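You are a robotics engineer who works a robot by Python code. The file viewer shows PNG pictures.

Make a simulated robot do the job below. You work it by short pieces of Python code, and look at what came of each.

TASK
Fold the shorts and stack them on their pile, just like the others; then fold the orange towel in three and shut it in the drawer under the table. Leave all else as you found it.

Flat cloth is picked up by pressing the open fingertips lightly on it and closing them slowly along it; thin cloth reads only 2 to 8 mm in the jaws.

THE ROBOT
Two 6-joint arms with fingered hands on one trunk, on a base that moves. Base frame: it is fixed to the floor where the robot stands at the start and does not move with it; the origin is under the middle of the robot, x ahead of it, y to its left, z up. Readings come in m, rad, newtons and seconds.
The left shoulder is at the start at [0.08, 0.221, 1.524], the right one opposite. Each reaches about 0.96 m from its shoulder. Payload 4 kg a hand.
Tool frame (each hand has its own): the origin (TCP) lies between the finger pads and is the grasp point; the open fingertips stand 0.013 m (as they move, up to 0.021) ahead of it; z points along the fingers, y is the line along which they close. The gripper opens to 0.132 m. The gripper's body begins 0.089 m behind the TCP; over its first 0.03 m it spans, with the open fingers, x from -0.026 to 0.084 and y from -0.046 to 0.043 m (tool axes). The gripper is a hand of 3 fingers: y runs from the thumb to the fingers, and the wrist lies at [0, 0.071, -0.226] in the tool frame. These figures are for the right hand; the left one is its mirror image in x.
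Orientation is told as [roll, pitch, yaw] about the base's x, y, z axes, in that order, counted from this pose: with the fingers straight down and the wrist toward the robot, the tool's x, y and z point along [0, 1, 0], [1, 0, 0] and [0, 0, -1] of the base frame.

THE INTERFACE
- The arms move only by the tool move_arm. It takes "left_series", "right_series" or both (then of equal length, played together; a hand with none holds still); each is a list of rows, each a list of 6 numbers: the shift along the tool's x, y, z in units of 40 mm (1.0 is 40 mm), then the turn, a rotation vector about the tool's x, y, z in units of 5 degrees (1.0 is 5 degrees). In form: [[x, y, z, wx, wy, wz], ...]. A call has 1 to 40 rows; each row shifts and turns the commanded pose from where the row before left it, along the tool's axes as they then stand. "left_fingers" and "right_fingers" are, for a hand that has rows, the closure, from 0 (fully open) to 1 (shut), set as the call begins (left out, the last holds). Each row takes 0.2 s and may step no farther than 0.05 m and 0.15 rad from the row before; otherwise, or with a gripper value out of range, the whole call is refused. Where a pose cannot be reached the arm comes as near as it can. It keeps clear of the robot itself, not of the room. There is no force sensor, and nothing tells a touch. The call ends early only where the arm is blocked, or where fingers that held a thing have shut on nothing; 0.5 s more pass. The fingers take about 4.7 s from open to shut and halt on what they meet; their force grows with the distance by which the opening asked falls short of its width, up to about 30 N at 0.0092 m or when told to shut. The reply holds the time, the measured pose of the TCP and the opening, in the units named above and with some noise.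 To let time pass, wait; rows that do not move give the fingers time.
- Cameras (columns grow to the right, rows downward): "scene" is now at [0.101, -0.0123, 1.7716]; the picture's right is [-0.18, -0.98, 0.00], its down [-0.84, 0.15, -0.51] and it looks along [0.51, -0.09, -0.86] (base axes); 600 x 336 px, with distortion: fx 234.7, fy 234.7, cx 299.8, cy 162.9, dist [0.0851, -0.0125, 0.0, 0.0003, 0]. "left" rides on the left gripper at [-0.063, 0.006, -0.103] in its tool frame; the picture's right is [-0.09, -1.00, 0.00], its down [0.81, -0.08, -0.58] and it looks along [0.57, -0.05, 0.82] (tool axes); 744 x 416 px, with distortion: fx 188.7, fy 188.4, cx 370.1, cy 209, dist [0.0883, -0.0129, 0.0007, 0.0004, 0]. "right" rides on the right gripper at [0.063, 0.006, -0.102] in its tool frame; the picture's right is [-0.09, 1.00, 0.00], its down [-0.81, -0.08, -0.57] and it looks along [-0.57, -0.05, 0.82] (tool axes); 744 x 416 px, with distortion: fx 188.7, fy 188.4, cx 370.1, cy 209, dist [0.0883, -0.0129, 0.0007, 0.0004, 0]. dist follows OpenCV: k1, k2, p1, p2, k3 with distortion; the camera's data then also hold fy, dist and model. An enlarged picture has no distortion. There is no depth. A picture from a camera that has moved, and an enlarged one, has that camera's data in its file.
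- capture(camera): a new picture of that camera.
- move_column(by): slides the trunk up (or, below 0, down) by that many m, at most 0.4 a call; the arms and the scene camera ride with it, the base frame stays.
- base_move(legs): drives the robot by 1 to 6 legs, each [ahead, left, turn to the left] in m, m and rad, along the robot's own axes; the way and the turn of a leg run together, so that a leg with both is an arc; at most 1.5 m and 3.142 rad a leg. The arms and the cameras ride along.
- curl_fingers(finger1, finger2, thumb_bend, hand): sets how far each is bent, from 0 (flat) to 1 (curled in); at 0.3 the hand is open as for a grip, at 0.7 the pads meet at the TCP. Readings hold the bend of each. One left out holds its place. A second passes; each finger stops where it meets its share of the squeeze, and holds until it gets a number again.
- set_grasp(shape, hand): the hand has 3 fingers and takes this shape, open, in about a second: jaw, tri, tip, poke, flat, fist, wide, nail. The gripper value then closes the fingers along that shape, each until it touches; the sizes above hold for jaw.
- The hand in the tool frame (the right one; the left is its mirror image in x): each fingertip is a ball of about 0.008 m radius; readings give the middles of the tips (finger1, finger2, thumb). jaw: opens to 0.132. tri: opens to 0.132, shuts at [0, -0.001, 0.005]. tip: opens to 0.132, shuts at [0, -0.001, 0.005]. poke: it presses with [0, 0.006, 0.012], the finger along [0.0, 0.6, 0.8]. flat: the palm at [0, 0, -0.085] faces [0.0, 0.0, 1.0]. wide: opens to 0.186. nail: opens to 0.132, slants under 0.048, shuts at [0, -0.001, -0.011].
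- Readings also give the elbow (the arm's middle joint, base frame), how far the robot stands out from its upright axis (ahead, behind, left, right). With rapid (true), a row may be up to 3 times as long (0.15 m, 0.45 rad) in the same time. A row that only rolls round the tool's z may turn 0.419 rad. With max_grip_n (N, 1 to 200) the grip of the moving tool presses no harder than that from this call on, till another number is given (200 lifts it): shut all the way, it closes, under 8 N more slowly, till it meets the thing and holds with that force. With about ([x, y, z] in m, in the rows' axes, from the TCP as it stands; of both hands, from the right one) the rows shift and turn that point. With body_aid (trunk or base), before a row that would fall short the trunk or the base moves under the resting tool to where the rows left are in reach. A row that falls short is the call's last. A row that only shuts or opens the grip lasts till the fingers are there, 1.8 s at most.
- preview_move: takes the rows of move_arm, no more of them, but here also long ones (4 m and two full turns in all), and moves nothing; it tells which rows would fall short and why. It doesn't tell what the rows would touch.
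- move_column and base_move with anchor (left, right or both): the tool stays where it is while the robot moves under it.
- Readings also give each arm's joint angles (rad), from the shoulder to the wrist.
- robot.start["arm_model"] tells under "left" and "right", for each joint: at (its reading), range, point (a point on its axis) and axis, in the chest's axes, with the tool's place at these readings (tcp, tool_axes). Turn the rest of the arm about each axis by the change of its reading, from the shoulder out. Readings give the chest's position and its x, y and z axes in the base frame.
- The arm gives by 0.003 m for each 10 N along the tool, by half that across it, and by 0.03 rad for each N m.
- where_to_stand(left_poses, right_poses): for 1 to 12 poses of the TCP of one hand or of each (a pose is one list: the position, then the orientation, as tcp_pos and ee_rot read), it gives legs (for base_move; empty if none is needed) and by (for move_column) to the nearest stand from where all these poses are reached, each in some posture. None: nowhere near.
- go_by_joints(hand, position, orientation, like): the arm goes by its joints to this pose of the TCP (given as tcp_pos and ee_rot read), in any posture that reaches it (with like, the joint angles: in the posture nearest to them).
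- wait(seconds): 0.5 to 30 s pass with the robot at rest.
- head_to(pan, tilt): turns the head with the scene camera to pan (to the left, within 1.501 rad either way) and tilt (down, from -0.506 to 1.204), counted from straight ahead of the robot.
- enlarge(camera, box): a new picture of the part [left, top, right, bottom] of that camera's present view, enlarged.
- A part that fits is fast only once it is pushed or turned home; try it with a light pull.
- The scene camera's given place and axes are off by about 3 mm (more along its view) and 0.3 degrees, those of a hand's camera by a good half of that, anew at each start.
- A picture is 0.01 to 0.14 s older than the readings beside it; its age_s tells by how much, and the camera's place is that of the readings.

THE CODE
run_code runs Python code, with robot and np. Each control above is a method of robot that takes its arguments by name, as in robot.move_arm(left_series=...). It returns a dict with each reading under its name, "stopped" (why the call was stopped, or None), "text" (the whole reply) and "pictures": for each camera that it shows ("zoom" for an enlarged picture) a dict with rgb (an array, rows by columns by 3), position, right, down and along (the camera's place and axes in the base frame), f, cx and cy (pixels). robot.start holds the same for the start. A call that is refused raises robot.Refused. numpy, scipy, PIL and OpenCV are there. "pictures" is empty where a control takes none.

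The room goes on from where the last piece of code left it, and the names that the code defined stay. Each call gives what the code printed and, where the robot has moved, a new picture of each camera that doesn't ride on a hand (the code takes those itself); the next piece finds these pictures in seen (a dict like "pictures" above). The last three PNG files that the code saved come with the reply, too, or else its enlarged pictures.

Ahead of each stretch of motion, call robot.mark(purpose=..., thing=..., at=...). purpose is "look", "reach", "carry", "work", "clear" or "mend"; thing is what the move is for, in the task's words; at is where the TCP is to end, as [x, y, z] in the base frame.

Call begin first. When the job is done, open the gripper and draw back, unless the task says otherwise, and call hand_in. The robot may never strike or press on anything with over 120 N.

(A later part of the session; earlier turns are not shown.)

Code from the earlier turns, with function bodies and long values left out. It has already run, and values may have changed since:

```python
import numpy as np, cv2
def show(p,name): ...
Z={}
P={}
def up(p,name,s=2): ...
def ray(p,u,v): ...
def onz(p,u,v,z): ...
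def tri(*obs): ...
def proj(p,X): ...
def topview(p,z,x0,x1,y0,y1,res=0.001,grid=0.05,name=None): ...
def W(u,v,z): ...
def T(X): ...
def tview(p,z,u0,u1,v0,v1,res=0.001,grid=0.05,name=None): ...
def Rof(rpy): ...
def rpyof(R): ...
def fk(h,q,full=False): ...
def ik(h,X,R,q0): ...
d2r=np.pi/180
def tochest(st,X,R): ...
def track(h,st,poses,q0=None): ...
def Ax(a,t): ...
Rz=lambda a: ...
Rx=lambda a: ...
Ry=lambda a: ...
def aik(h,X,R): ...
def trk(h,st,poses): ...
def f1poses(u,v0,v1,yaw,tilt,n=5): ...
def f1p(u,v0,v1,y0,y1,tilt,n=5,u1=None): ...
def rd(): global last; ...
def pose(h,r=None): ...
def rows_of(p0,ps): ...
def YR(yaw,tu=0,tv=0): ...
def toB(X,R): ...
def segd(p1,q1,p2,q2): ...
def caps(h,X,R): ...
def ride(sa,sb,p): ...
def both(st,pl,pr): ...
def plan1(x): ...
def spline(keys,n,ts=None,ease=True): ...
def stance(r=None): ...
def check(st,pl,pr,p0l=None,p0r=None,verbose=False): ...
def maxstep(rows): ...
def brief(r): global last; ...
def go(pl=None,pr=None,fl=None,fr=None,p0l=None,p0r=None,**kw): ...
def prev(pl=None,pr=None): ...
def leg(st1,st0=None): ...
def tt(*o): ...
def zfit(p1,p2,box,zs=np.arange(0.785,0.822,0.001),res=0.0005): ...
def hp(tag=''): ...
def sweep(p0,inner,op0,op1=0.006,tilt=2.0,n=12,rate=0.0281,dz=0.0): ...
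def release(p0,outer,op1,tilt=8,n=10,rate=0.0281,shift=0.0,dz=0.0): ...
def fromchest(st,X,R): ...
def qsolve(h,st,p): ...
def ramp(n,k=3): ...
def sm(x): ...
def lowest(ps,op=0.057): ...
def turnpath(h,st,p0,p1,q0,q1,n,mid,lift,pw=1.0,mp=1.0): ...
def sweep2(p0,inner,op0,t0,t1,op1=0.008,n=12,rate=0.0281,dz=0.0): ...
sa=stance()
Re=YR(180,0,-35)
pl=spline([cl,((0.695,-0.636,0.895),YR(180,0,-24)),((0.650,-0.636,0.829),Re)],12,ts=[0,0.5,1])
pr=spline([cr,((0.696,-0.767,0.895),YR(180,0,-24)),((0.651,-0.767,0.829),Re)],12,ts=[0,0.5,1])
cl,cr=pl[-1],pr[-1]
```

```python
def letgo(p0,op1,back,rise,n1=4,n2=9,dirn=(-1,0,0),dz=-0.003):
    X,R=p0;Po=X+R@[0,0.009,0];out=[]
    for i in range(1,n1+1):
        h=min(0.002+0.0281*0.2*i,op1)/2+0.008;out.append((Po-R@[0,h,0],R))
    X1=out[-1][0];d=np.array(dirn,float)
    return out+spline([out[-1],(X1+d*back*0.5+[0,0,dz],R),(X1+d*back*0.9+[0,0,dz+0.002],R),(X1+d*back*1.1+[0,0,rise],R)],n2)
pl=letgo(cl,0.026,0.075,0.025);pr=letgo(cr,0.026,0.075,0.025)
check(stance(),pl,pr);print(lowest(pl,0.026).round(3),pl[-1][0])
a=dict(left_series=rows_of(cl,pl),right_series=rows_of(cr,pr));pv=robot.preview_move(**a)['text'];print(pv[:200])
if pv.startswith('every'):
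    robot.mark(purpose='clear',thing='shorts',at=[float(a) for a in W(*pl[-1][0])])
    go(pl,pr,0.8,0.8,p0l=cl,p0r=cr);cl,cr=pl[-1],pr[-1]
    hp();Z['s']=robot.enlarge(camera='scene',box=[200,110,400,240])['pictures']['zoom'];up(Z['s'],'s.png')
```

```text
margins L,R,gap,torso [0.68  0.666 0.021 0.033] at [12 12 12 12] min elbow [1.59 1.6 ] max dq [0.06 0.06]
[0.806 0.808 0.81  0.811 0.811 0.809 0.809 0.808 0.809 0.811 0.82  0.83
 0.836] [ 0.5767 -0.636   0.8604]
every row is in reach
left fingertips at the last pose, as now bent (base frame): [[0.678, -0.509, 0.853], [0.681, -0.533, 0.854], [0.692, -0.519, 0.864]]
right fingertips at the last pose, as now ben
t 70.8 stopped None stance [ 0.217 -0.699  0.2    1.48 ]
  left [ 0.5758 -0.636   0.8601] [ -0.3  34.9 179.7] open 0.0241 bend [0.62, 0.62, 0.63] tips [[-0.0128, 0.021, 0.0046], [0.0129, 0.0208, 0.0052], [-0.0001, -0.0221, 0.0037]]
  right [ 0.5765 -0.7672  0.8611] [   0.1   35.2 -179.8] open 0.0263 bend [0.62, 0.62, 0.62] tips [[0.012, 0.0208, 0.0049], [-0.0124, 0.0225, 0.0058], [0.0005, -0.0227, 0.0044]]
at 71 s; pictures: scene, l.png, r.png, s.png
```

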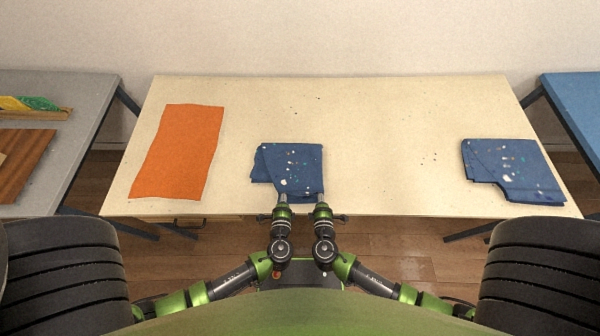

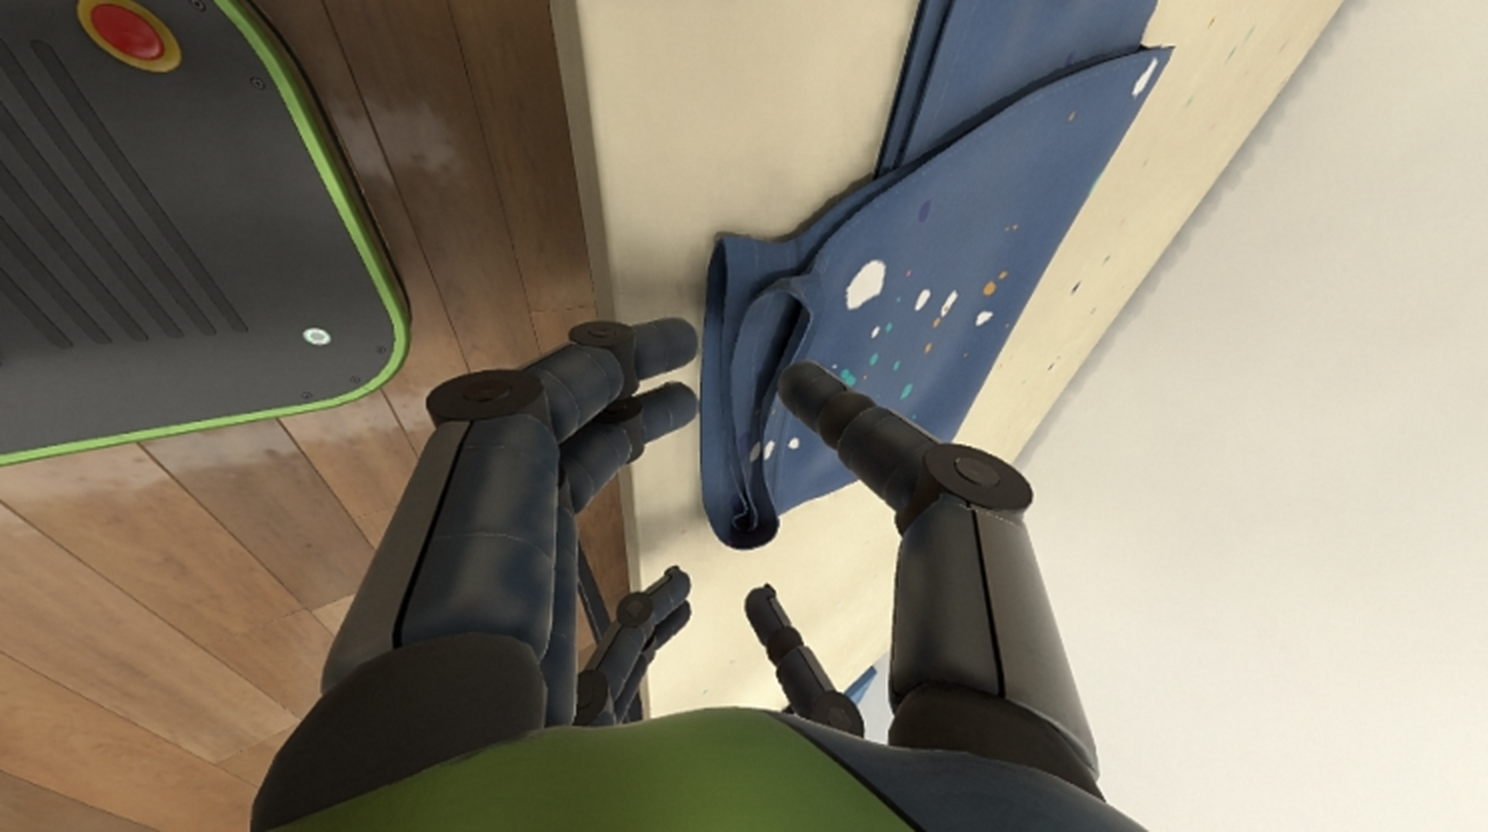

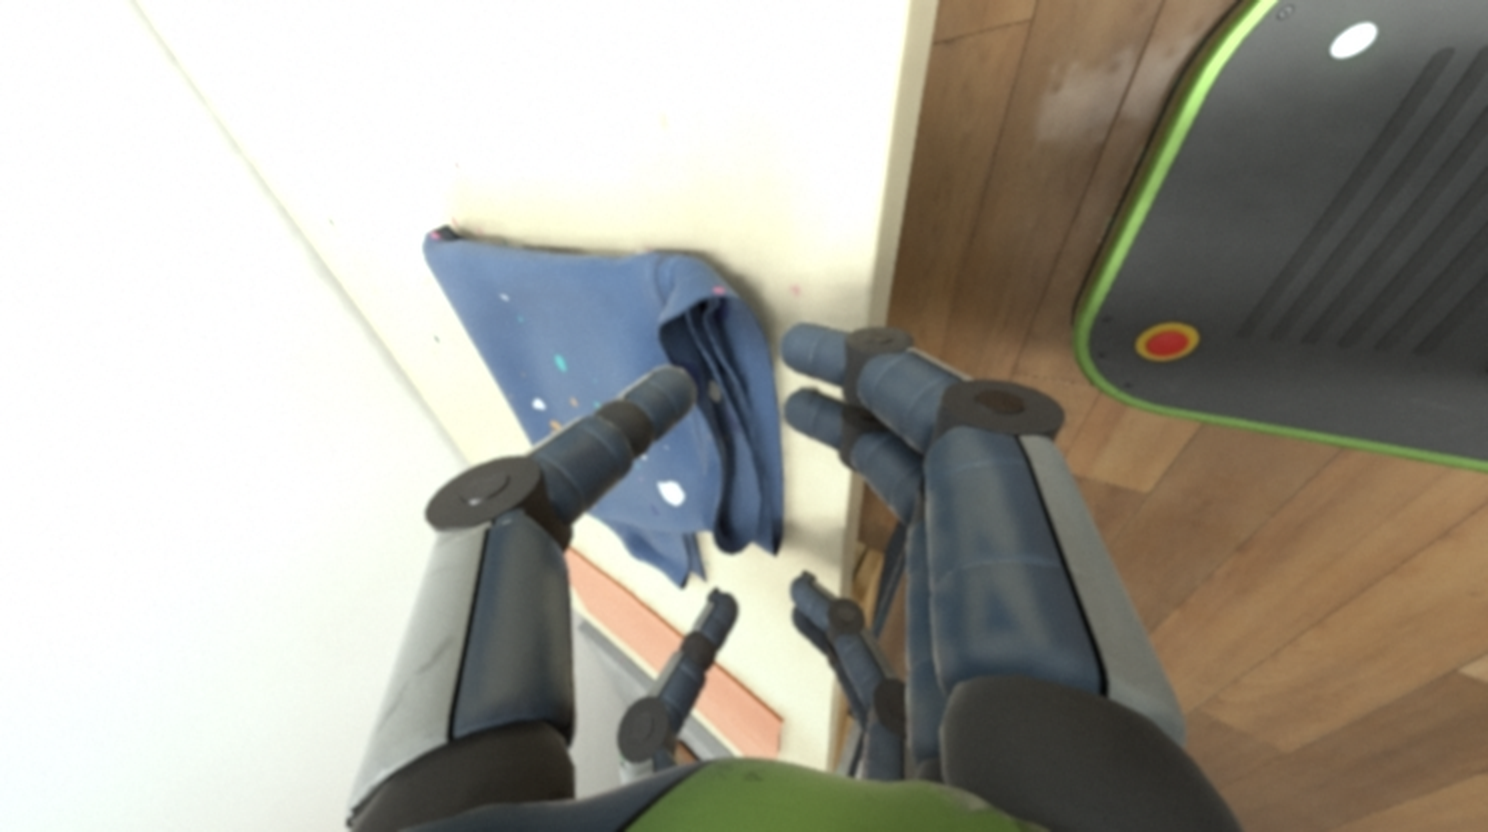

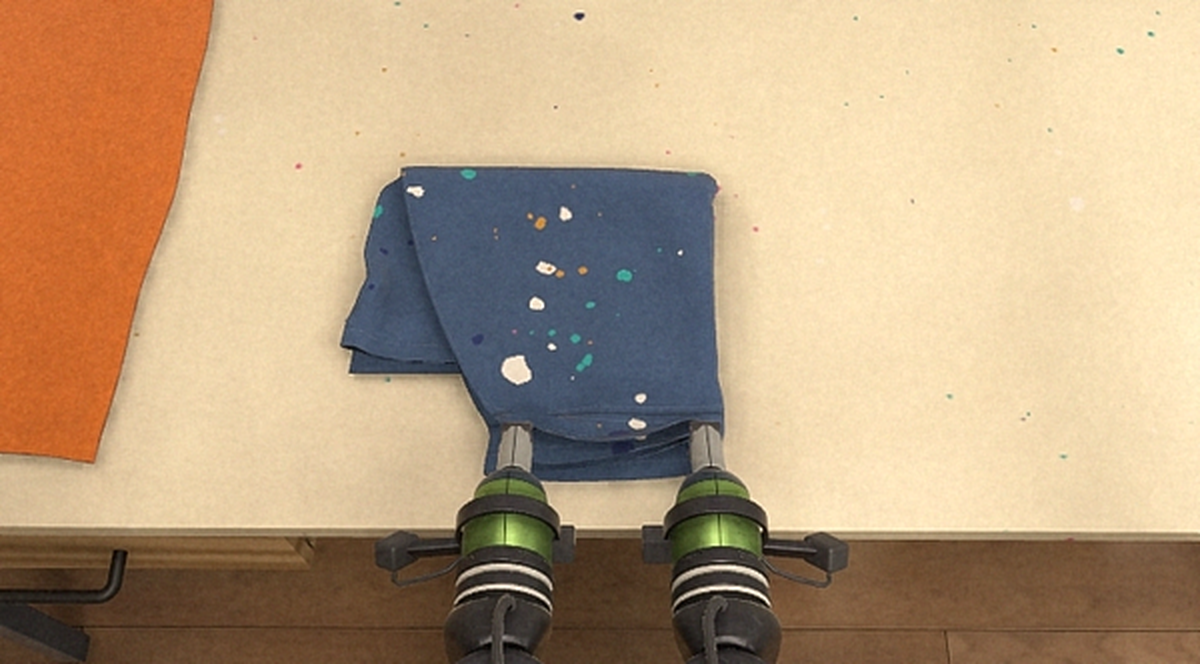

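```python
tview(Z['s'],0.815,0.55,0.98,-0.9,-0.42,res=0.0006,name='s2.png')
RL=YR(-174)@Rx(-7*d2r);RR=YR(180)@Rx(-7*d2r)
hl=(np.array([0.85,-0.567,0.865]),RL);hr=(np.array([0.85,-0.755,0.865]),RR)
pl=spline([cl,((0.60,-0.628,0.905),YR(180,0,-28)),((0.74,-0.59,0.915),YR(-176,0,-8)),hl],15);pr=spline([cr,((0.60,-0.766,0.905),YR(180,0,-28)),((0.74,-0.76,0.915),YR(180,0,-8)),hr],15)
check(stance(),pl,pr);print(lowest(pl).round(3))
print(np.round(both(stance(),((0.857,-0.567,0.817),RL),((0.857,-0.755,0.817),RR))[:4],3),both(stance(),((0.857,-0.567,0.817),RL),((0.857,-0.755,0.817),RR))[4:])
a=dict(left_series=rows_of(cl,pl),right_series=rows_of(cr,pr));pv=robot.preview_move(**a)['text'];print(pv[:200],maxstep(a['left_series']))
if pv.startswith('every'):
    robot.mark(purpose='reach',thing='shorts',at=[float(a) for a in W(0.857,-0.567,0.817)])
    go(pl,pr,0.55,0.55,p0l=cl,p0r=cr);cl,cr=pl[-1],pr[-1]
    hp()
```

```text
margins L,R,gap,torso [0.206 0.243 0.022 0.037] at [14 14  0  0] min elbow [1.12 1.03] max dq [0.19 0.19]
[0.837 0.856 0.875 0.88  0.884 0.888 0.892 0.894 0.897 0.896 0.891 0.881
 0.865 0.853 0.848]
[0.251 0.297 0.074 0.178] (array([-0.1812,  0.4755,  0.8624,  0.2144, -0.7942,  2.7514]), array([ 0.3023,  0.5427,  0.75  , -0.2416, -0.7552, -2.7053]))
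every row is in reach
left fingertips at the last pose, as now bent (base frame): [[0.914, -0.398, 0.863], [0.92, -0.421, 0.862], [0.958, -0.398, 0.858]]
right fingertips at the last pose, as now bent (np.float64(0.027), np.float64(0.06))
t 74.3 stopped None stance [ 0.221 -0.698  0.2    1.48 ]
  left [ 0.849  -0.5664  0.8654] [  -0.1   -7.1 -173.9] open 0.0578 bend [0.52, 0.52, 0.53] tips [[-0.0122, 0.0374, 0.0045], [0.0118, 0.0371, 0.0057], [0.0001, -0.0383, 0.0049]]
  right [ 0.8488 -0.7551  0.8661] [ -0.1  -7.  179.8] open 0.0584 bend [0.52, 0.52, 0.52] tips [[0.0123, 0.0364, 0.0049], [-0.012, 0.0376, 0.0056], [-0.0002, -0.0379, 0.0042]]
at 74 s; pictures: scene, s2.png, l.png, r.png
```

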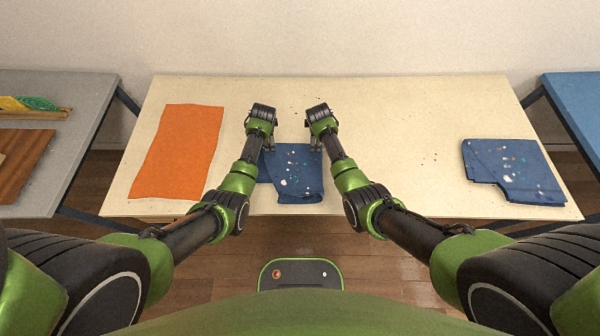

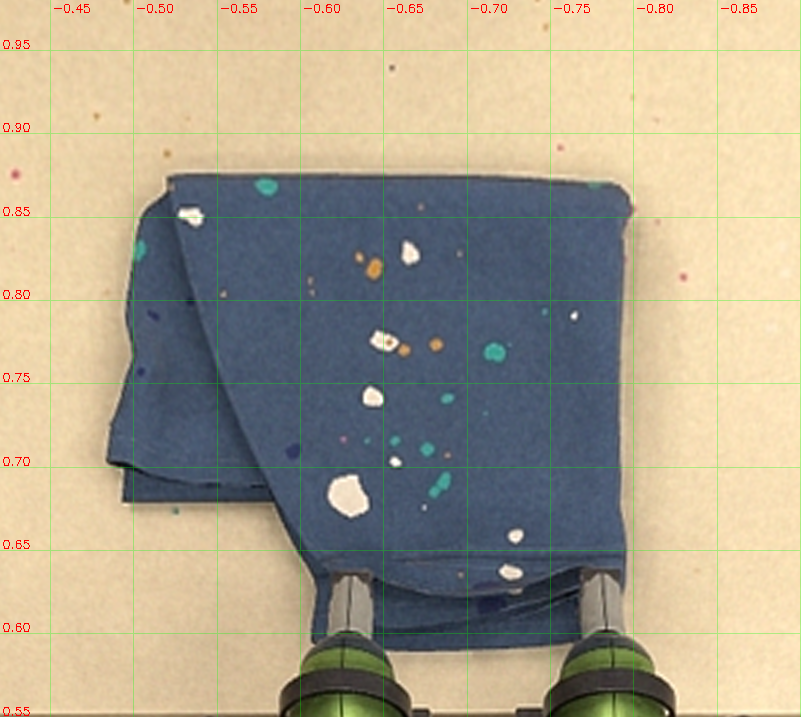

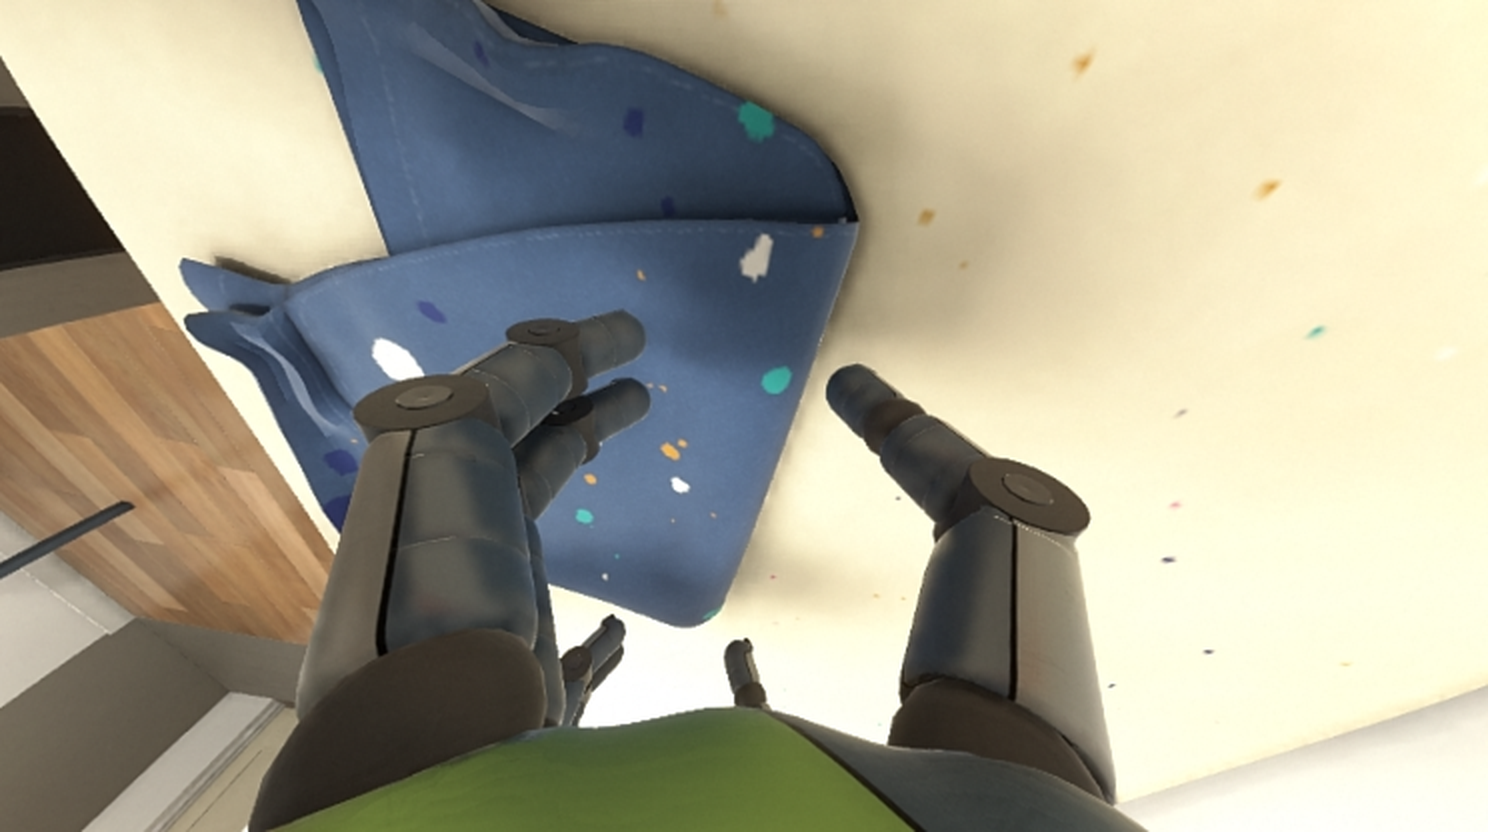

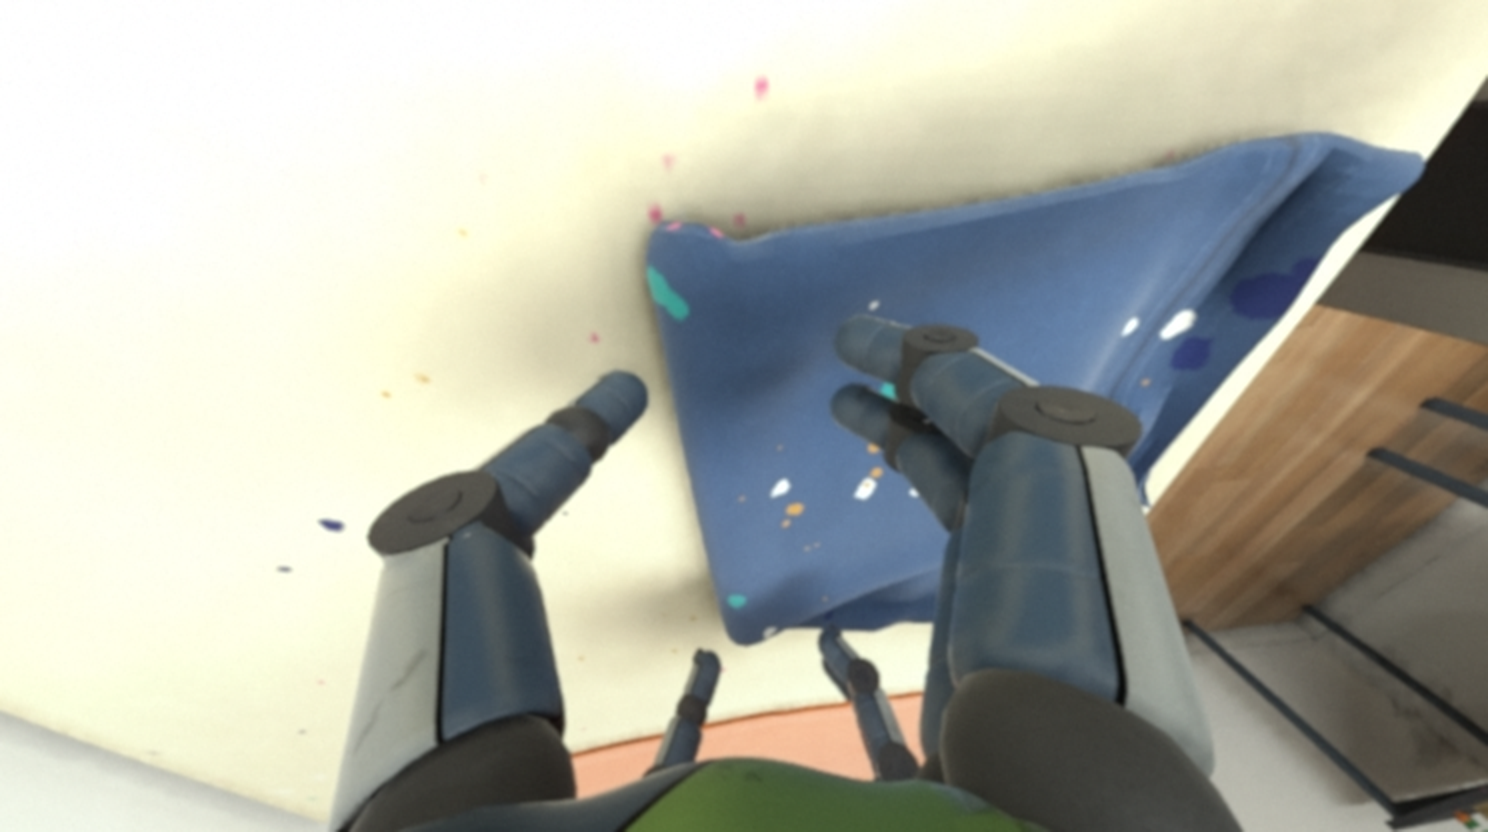

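```python
for n,p,q in [('teal fold',(776,380),(737,601)),('orange',(671,451),(795,510)),('white far',(680,485),(780,488)),('white small',(605,577),(874,305)),('teal mid',(584,516),(888,391)),('orange2',(591,479),(873,448))]:
    print(n,tt((P['left'],p[0]/2,p[1]/2),(P['right'],q[0]/2,q[1]/2)))
print('edge L',T(onz(P['left'],420,140,0.812)),T(onz(P['left'],405,185,0.812)),'R',T(onz(P['right'],326,150,0.812)),T(onz(P['right'],337,200,0.812)))
# lay-down reach study
for bu in (0.26,0.30,0.34):
  for zc in (1.48,):
    st=(bu,-1.55,0,zc);o=[]
    for u,z,t in ((0.61,1.085,0),(0.61,1.085,-10),(0.72,0.99,10),(0.86,0.855,20),(0.86,0.855,30),(0.86,0.855,40)):
        e=both(st,((u,-1.456,z),YR(-174)@Rx(-t*d2r)),((u,-1.644,z),YR(174)@Rx(-t*d2r)));o.append((round(float(min(e[:2])),2),round(float(e[3]),2),None if e[4] is None else round(float(e[4][2]),2)))
    print(bu,zc,o)
```

```text
teal fold (array([ 0.8631, -0.5773,  0.8307]), [0.0003, 0.0003])
orange (array([ 0.8211, -0.6397,  0.8183]), [0.0003, 0.0003])
white far (array([ 0.8292, -0.6613,  0.8198]), [0.0001, 0.0001])
white small (array([ 0.7889, -0.7604,  0.8235]), [0.0004, 0.0004])
teal mid (array([ 0.7722, -0.7123,  0.8152]), [0.0003, 0.0003])
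orange2 (array([ 0.7768, -0.6772,  0.8159]), [0.0003, 0.0003])
edge L [ 0.8769 -0.5389  0.812 ] [ 0.8778 -0.5784  0.812 ] R [ 0.8761 -0.7708  0.812 ] [ 0.8769 -0.7233  0.812 ]
0.26 1.48 [(0.06, 0.06, 2.51), (0.02, 0.05, 2.55), (0.27, 0.07, 1.99), (0.23, 0.18, 0.95), (0.19, 0.22, 0.59), (-0.35, -1.0, None)]
0.3 1.48 [(-0.02, 0.05, 2.59), (-0.05, 0.04, 2.61), (0.3, 0.06, 2.1), (0.24, 0.15, 1.16), (0.2, 0.18, 0.92), (0.17, 0.23, 0.5)]
0.34 1.48 [(-0.09, 0.04, 2.65), (-0.1, 0.02, 2.66), (0.34, 0.06, 2.19), (0.25, 0.12, 1.33), (0.21, 0.15, 1.14), (0.18, 0.18, 0.87)]
at 74 s; pictures: none, as the robot has not moved
```

```python
gl=(np.array([0.853,-0.567,0.816]),RL);gr=(np.array([0.853,-0.755,0.816]),RR)
pl=spline([cl,gl],6);pr=spline([cr,gr],6)
r=go(pl,pr,p0l=cl,p0r=cr);cl,cr=pl[-1],pr[-1]
hp()
```

```text
t 76.1 stopped None stance [ 0.219 -0.699  0.2    1.481]
  left [ 0.8534 -0.5667  0.8188] [  -0.1   -6.8 -173.9] open 0.0575 bend [0.52, 0.52, 0.53] tips [[-0.0116, 0.0378, 0.0051], [0.0124, 0.0376, 0.0064], [0.0004, -0.0374, 0.0038]]
  right [ 0.8529 -0.7549  0.8192] [ -0.1  -6.8 179.8] open 0.0584 bend [0.52, 0.52, 0.53] tips [[0.0117, 0.0378, 0.0048], [-0.0112, 0.038, 0.0045], [-0.0002, -0.0379, 0.0042]]
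at 76 s; pictures: scene, l.png, r.png
```

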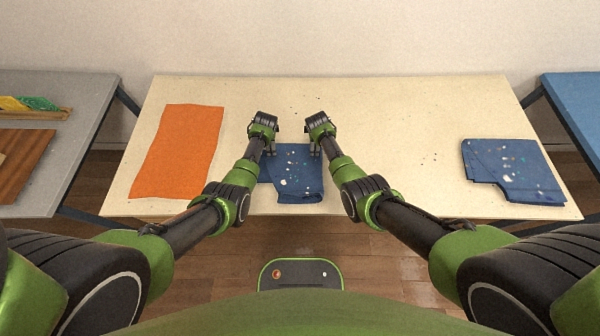

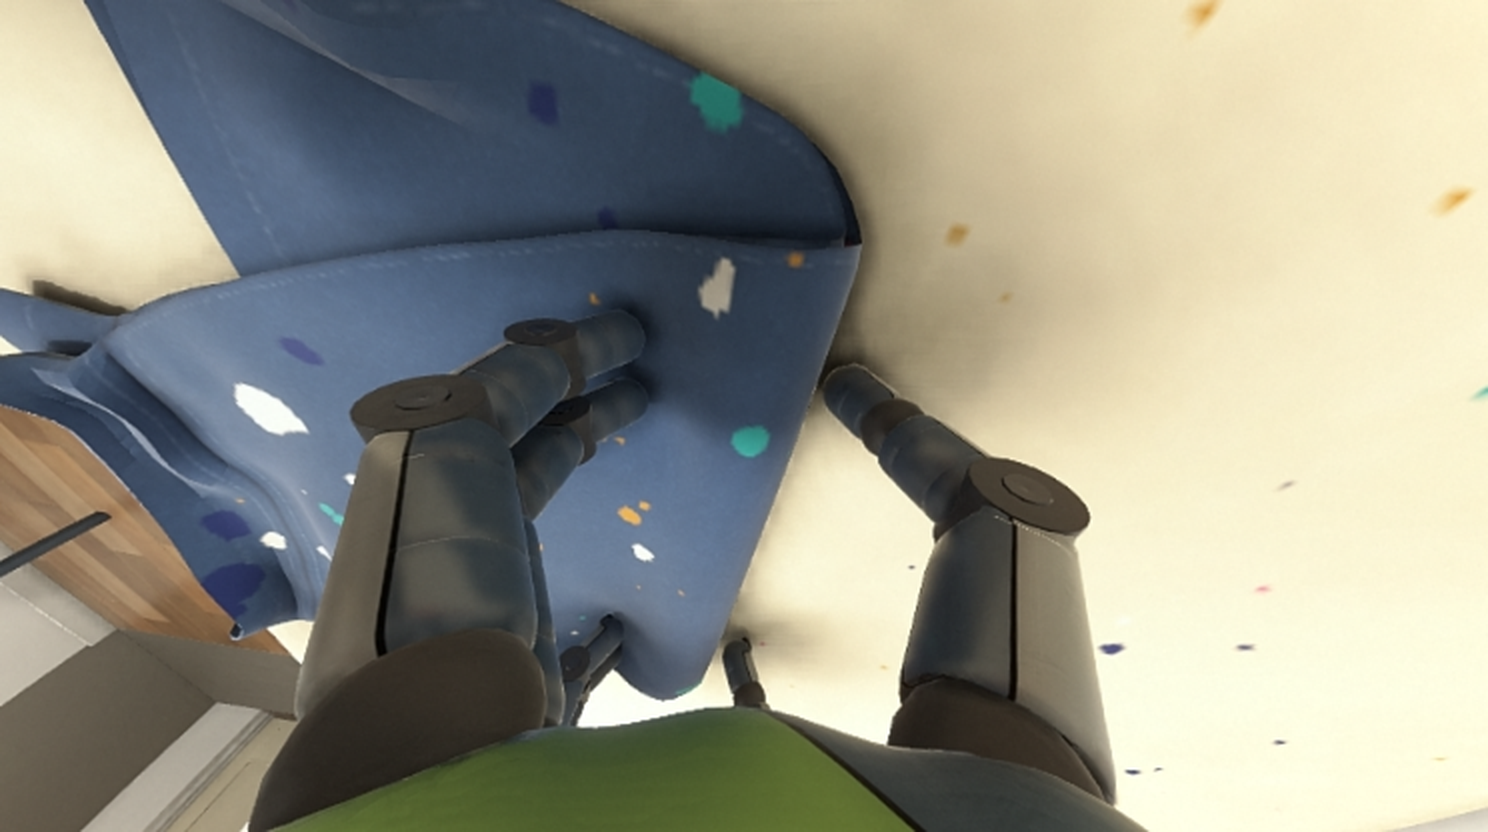

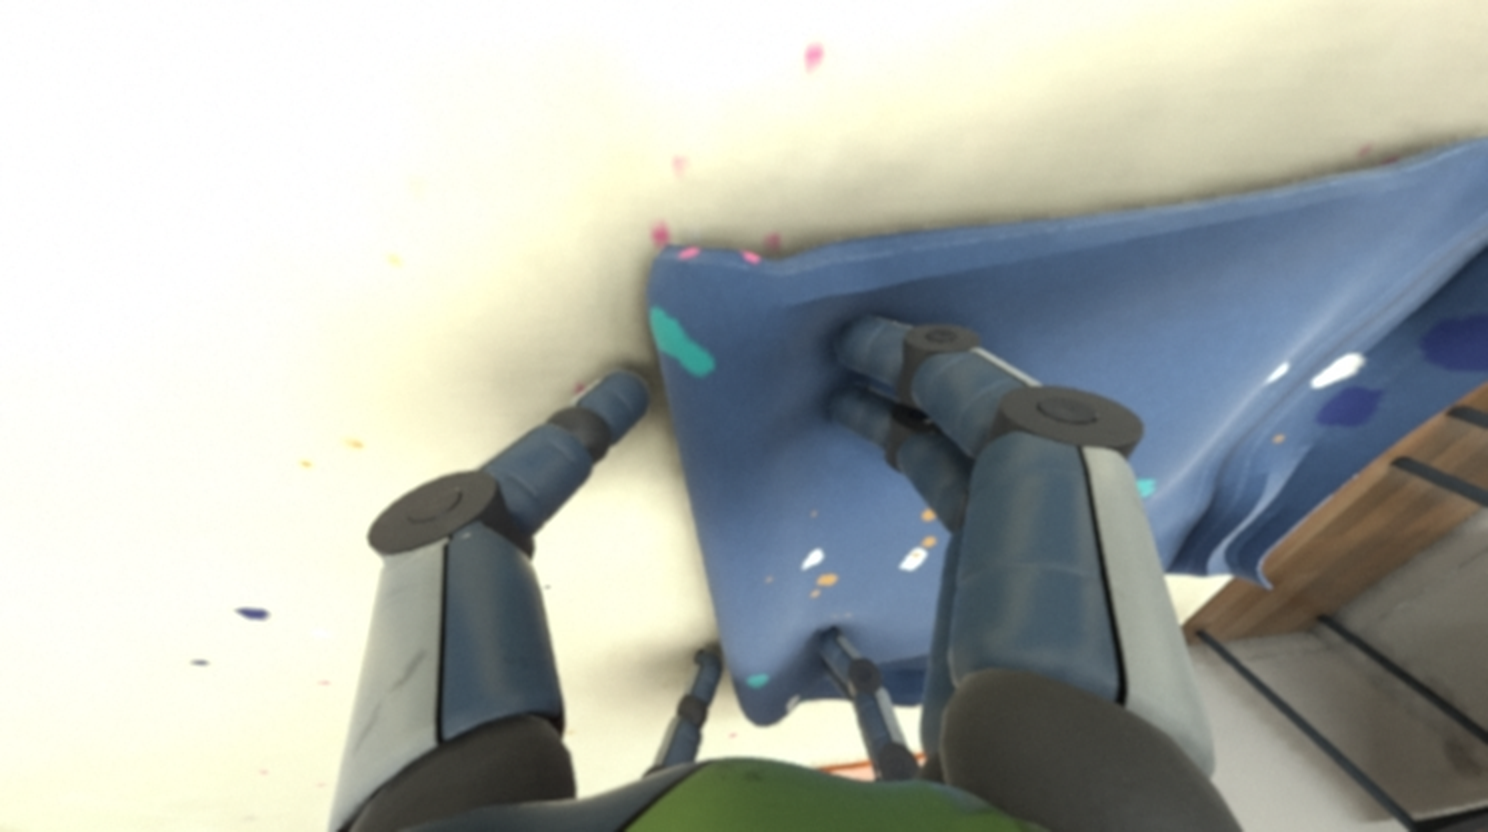

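```python
def sweep3(p0,op0,t0,dh,tmax,op1=0.010,n=12,rate=0.0281,lead=0.5):
    X,R=p0;h0=op0/2+0.008;Pin=X+R@[0,h0,0.005];out=[]
    for i in range(1,n+1):
        h=max(op0-rate*0.2*(i+lead),op1)/2+0.008
        t=min(np.arcsin(min(1,dh/(2*h))),tmax*d2r)
        Ri=R@Rx(-(t-t0*d2r));out.append((Pin-Ri@[0,h,0.005],Ri))
    return out
pl=sweep3(cl,0.058,7,0.0105,15);pr=sweep3(cr,0.058,7,0.0105,15)
check(stance(),pl,pr)
robot.mark(purpose='reach',thing='shorts',at=[float(a) for a in W(*pl[-1][0])])
go(pl,pr,1,1,p0l=cl,p0r=cr);cl,cr=pl[-1],pr[-1]
hp()
```

```text
margins L,R,gap,torso [0.203 0.241 0.074 0.177] at [8 8 0 0] min elbow [0.81 0.69] max dq [0.03 0.03]
t 79.2 stopped None stance [ 0.219 -0.699  0.2    1.48 ]
  left [ 0.8302 -0.5702  0.8205] [   0.  -15. -174.] open 0.0167 bend [0.68, 0.68, 0.65] tips [[-0.0113, 0.0117, 0.0047], [0.012, 0.0117, 0.0049], [0.0004, -0.0124, -0.0003]]
  right [ 0.8285 -0.754   0.8205] [  0.1 -14.9 179.8] open 0.0139 bend [0.7, 0.69, 0.64] tips [[0.0126, 0.0073, 0.0049], [-0.0122, 0.0108, 0.0046], [0.0004, -0.0152, 0.0022]]
at 79 s; pictures: scene, l.png, r.png
```

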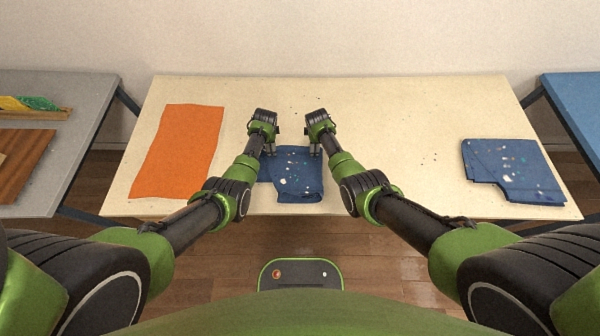

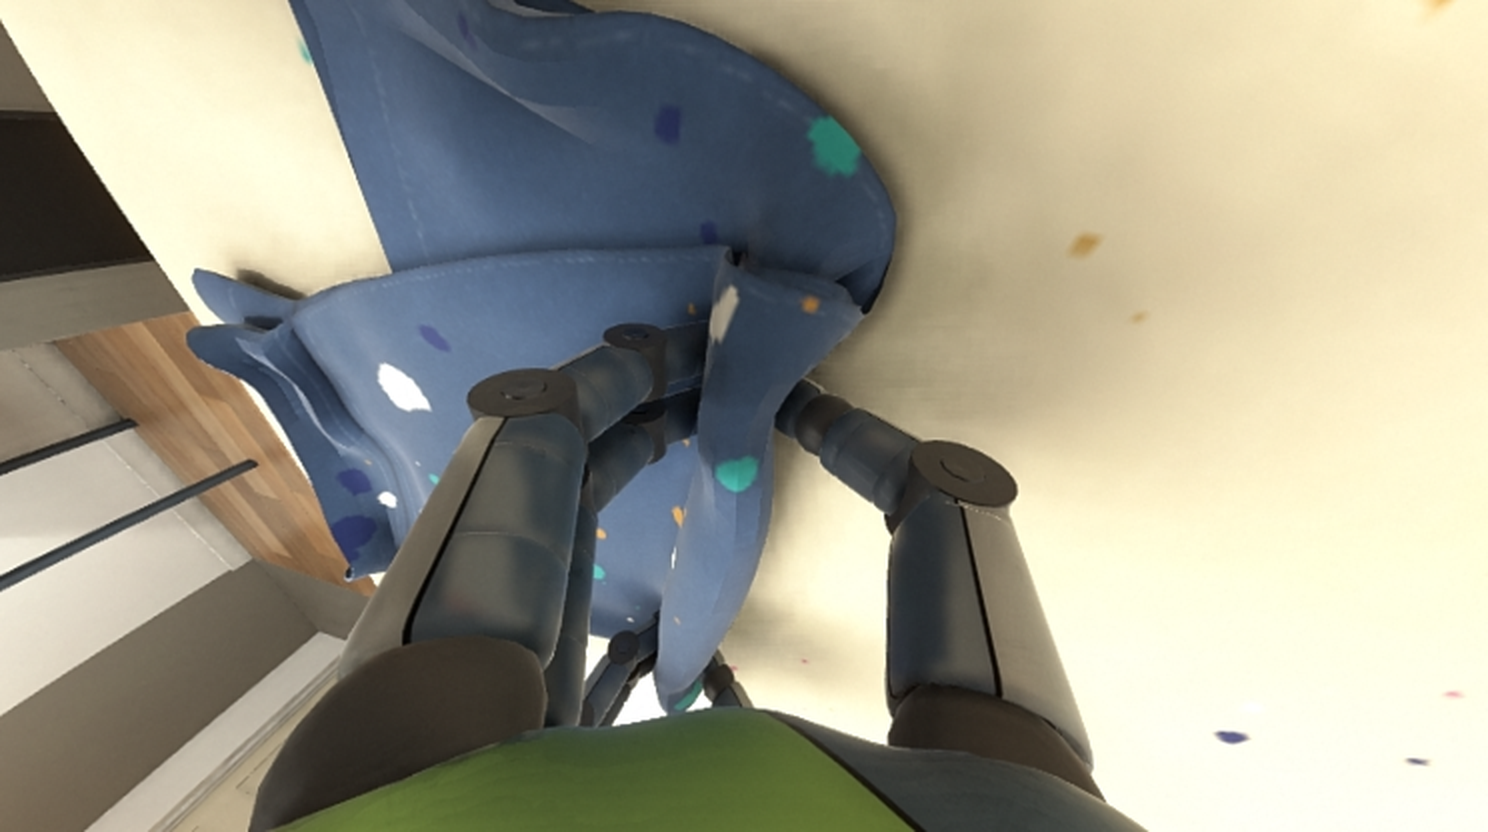

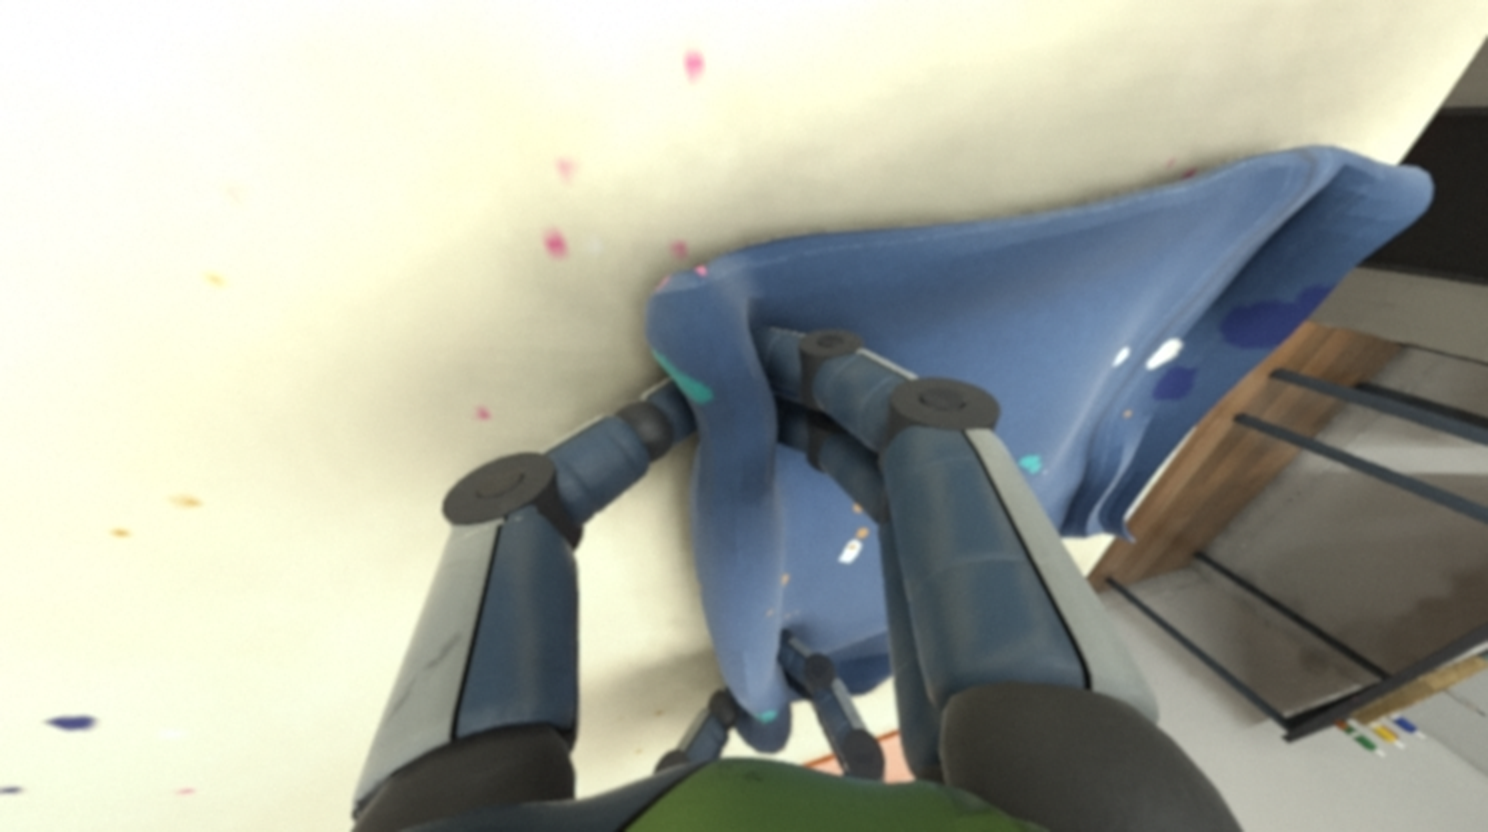

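```python
RL1=YR(-174)@Rx(-8*d2r);RR1=YR(180)@Rx(-8*d2r)
pl=spline([cl,((0.825,-0.570,0.86),YR(-174)@Rx(-13*d2r)),((0.79,-0.570,0.925),RL1)],9);pr=spline([cr,((0.824,-0.754,0.86),YR(180)@Rx(-13*d2r)),((0.789,-0.754,0.925),RR1)],9)
check(stance(),pl,pr)
robot.mark(purpose='carry',thing='shorts',at=[float(a) for a in W(0.85,-1.456,0.86)])
go(pl,pr,p0l=cl,p0r=cr);cl,cr=pl[-1],pr[-1]
hp();Z['s']=robot.enlarge(camera='scene',box=[200,110,400,240])['pictures']['zoom'];up(Z['s'],'s.png')
```

```text
margins L,R,gap,torso [0.182 0.218 0.07  0.117] at [5 5 8 8] min elbow [0.9  0.79] max dq [0.1  0.12]
t 81.6 stopped None stance [ 0.22  -0.698  0.2    1.48 ]
  left [ 0.7893 -0.5704  0.9246] [   0.1   -8.1 -174. ] open 0.015 bend [0.69, 0.68, 0.65] tips [[-0.0117, 0.0103, 0.0048], [0.0112, 0.0111, 0.0047], [0.0004, -0.0124, -0.0003]]
  right [ 0.7882 -0.7536  0.9248] [  -0.2   -7.9 -179.9] open 0.0132 bend [0.7, 0.7, 0.64] tips [[0.0119, 0.0073, 0.0033], [-0.0123, 0.0086, 0.0039], [-0.0001, -0.0141, 0.0012]]
at 82 s; pictures: scene, l.png, r.png, s.png
```

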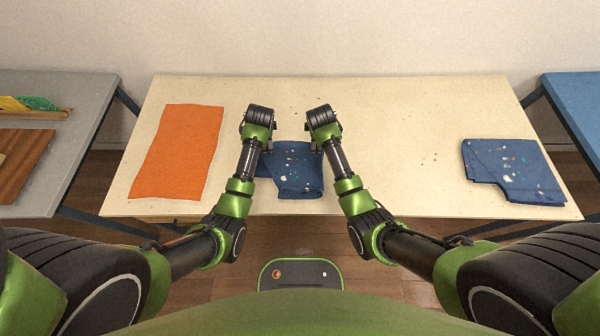

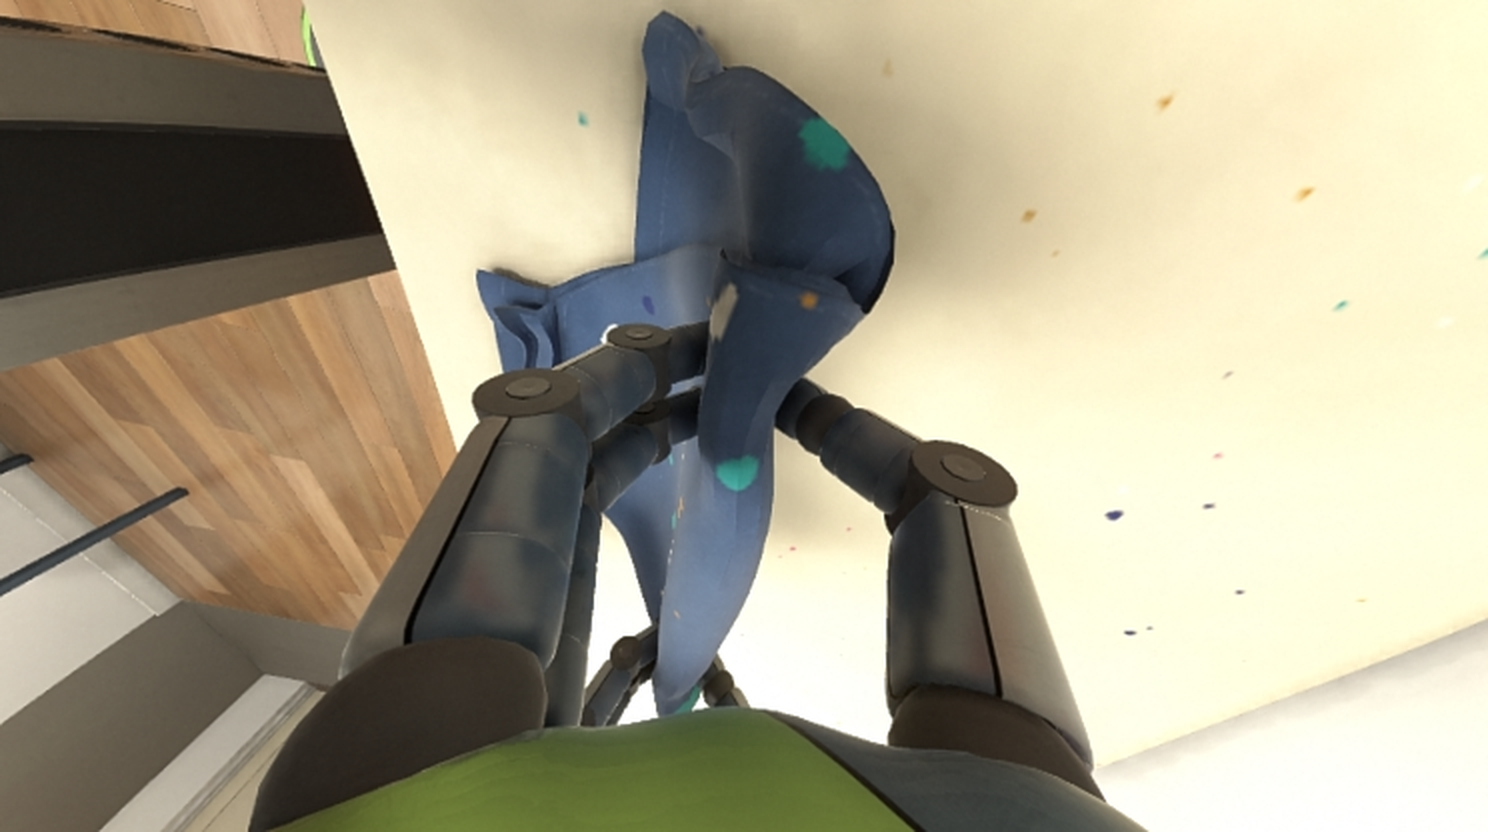

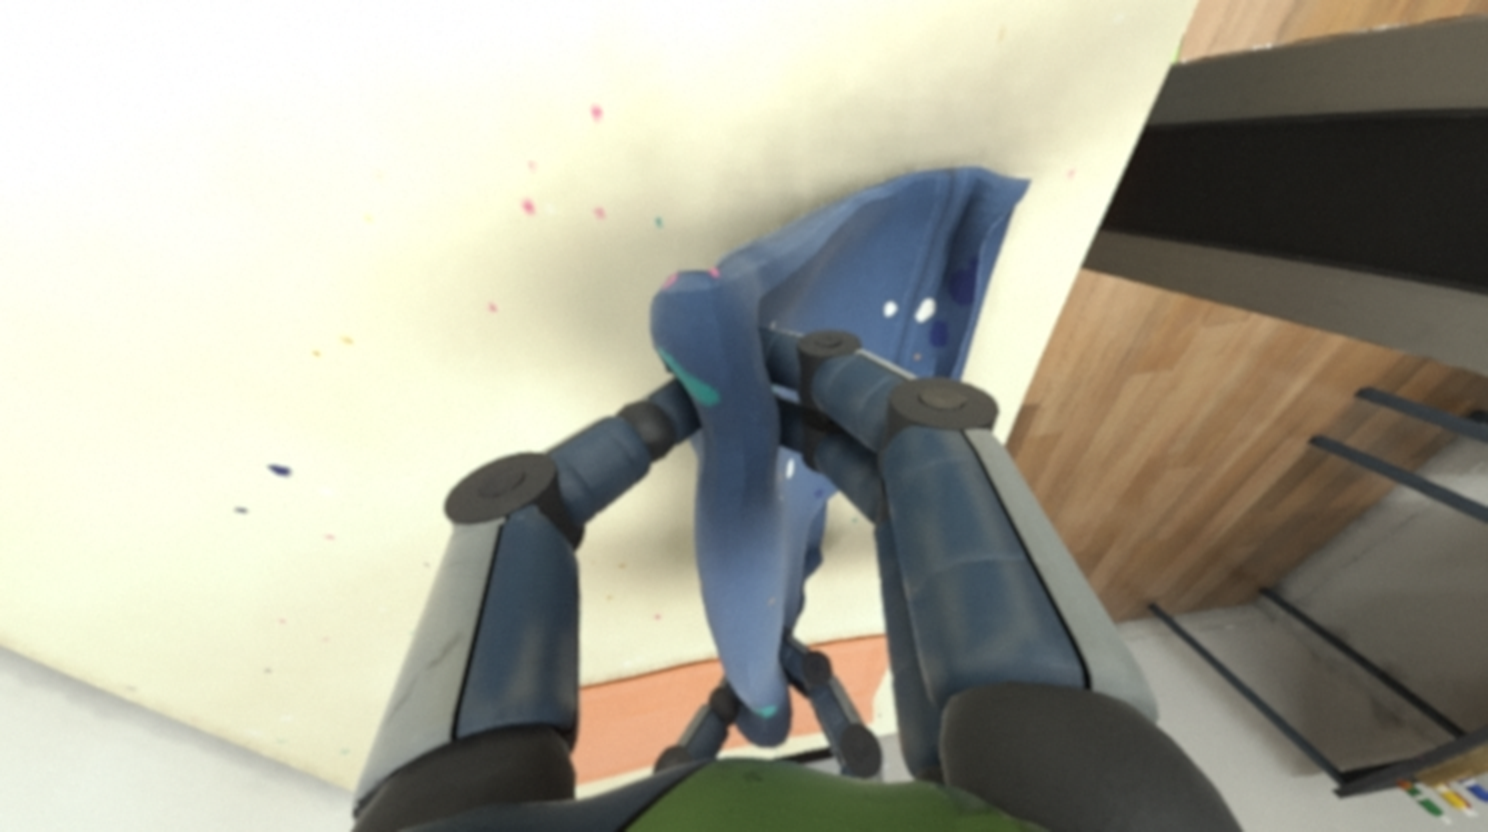

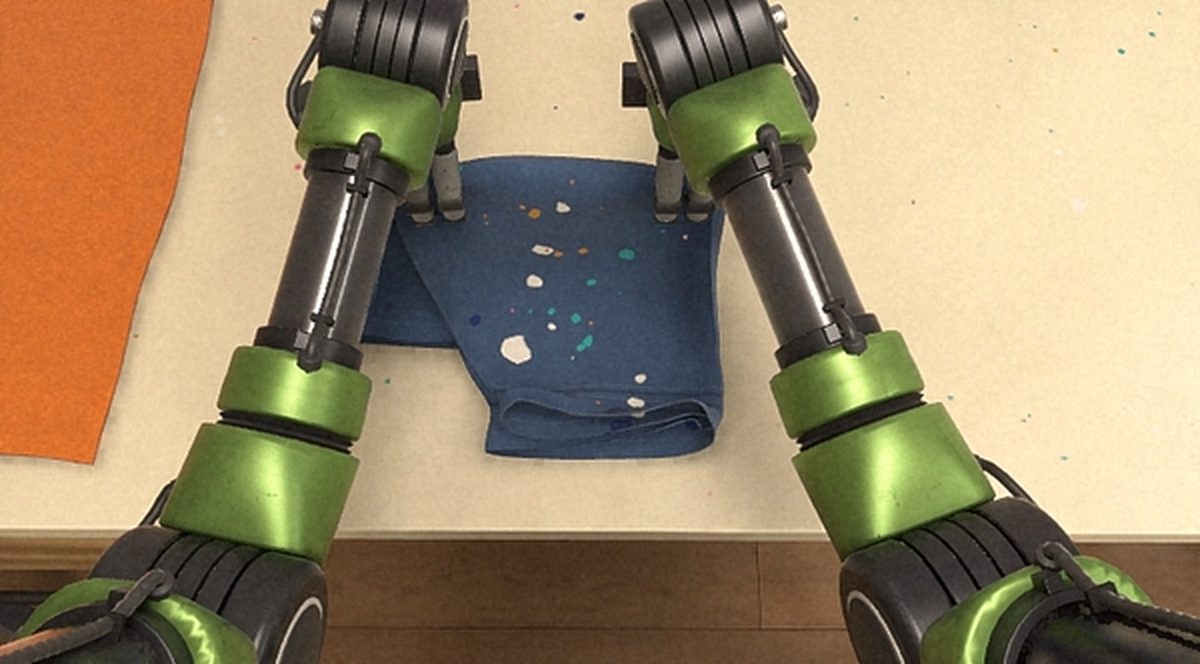

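```python
sc=robot.capture(camera='scene')['pictures']['scene']
print('leg feet',T(onz(P['left'],93,245,0)),T(onz(sc,445,240,0)),T(onz(sc,487,241,0)))
Z['p4']=robot.enlarge(camera='scene',box=[450,125,600,225])['pictures']['zoom']
tview(Z['p4'],0.828,0.52,0.98,-1.78,-1.30,res=0.0006,name='top_p.png')
topL=(np.array([0.615,-0.570,1.085]),YR(-174)@Rx(-5*d2r));topR=(np.array([0.614,-0.754,1.085]),YR(178)@Rx(-5*d2r))
pl=spline([cl,((0.70,-0.570,1.015),YR(-174)@Rx(-5*d2r)),topL],13);pr=spline([cr,((0.699,-0.754,1.015),YR(179)@Rx(-5*d2r)),topR],13)
check(stance(),pl,pr)
a=dict(left_series=rows_of(cl,pl),right_series=rows_of(cr,pr));pv=robot.preview_move(**a)['text'];print(pv[:200],maxstep(a['left_series']))
if pv.startswith('every'):
    go(pl,pr,p0l=cl,p0r=cr);cl,cr=pl[-1],pr[-1]
    hp()
```

```text
leg feet [-1.5909 -2.3675  0.    ] [ 0.5992 -1.69    0.    ] [ 0.6016 -1.9587 -0.    ]
margins L,R,gap,torso [0.16  0.206 0.067 0.063] at [12 12 12 12] min elbow [1.58 1.52] max dq [0.09 0.09]
every row is in reach
left fingertips at the last pose, as now bent (base frame): [[0.693, -0.441, 1.081], [0.7, -0.464, 1.081], [0.719, -0.446, 1.084]]
right fingertips at the last pose, as now bent  (np.float64(0.024), np.float64(0.01))
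t 84.9 stopped None stance [ 0.219 -0.698  0.2    1.48 ]
  left [ 0.6151 -0.5708  1.0844] [   0.3   -4.8 -174.1] open 0.0148 bend [0.69, 0.68, 0.65] tips [[-0.0117, 0.0103, 0.0048], [0.0112, 0.0111, 0.0047], [0.0004, -0.0124, -0.0003]]
  right [ 0.6128 -0.7542  1.0846] [  0.2  -4.8 177.8] open 0.013 bend [0.7, 0.7, 0.64] tips [[0.0119, 0.0073, 0.0033], [-0.0123, 0.0086, 0.0039], [-0.0001, -0.0141, 0.0012]]
at 86 s; pictures: scene, top_p.png, l.png, r.png
```

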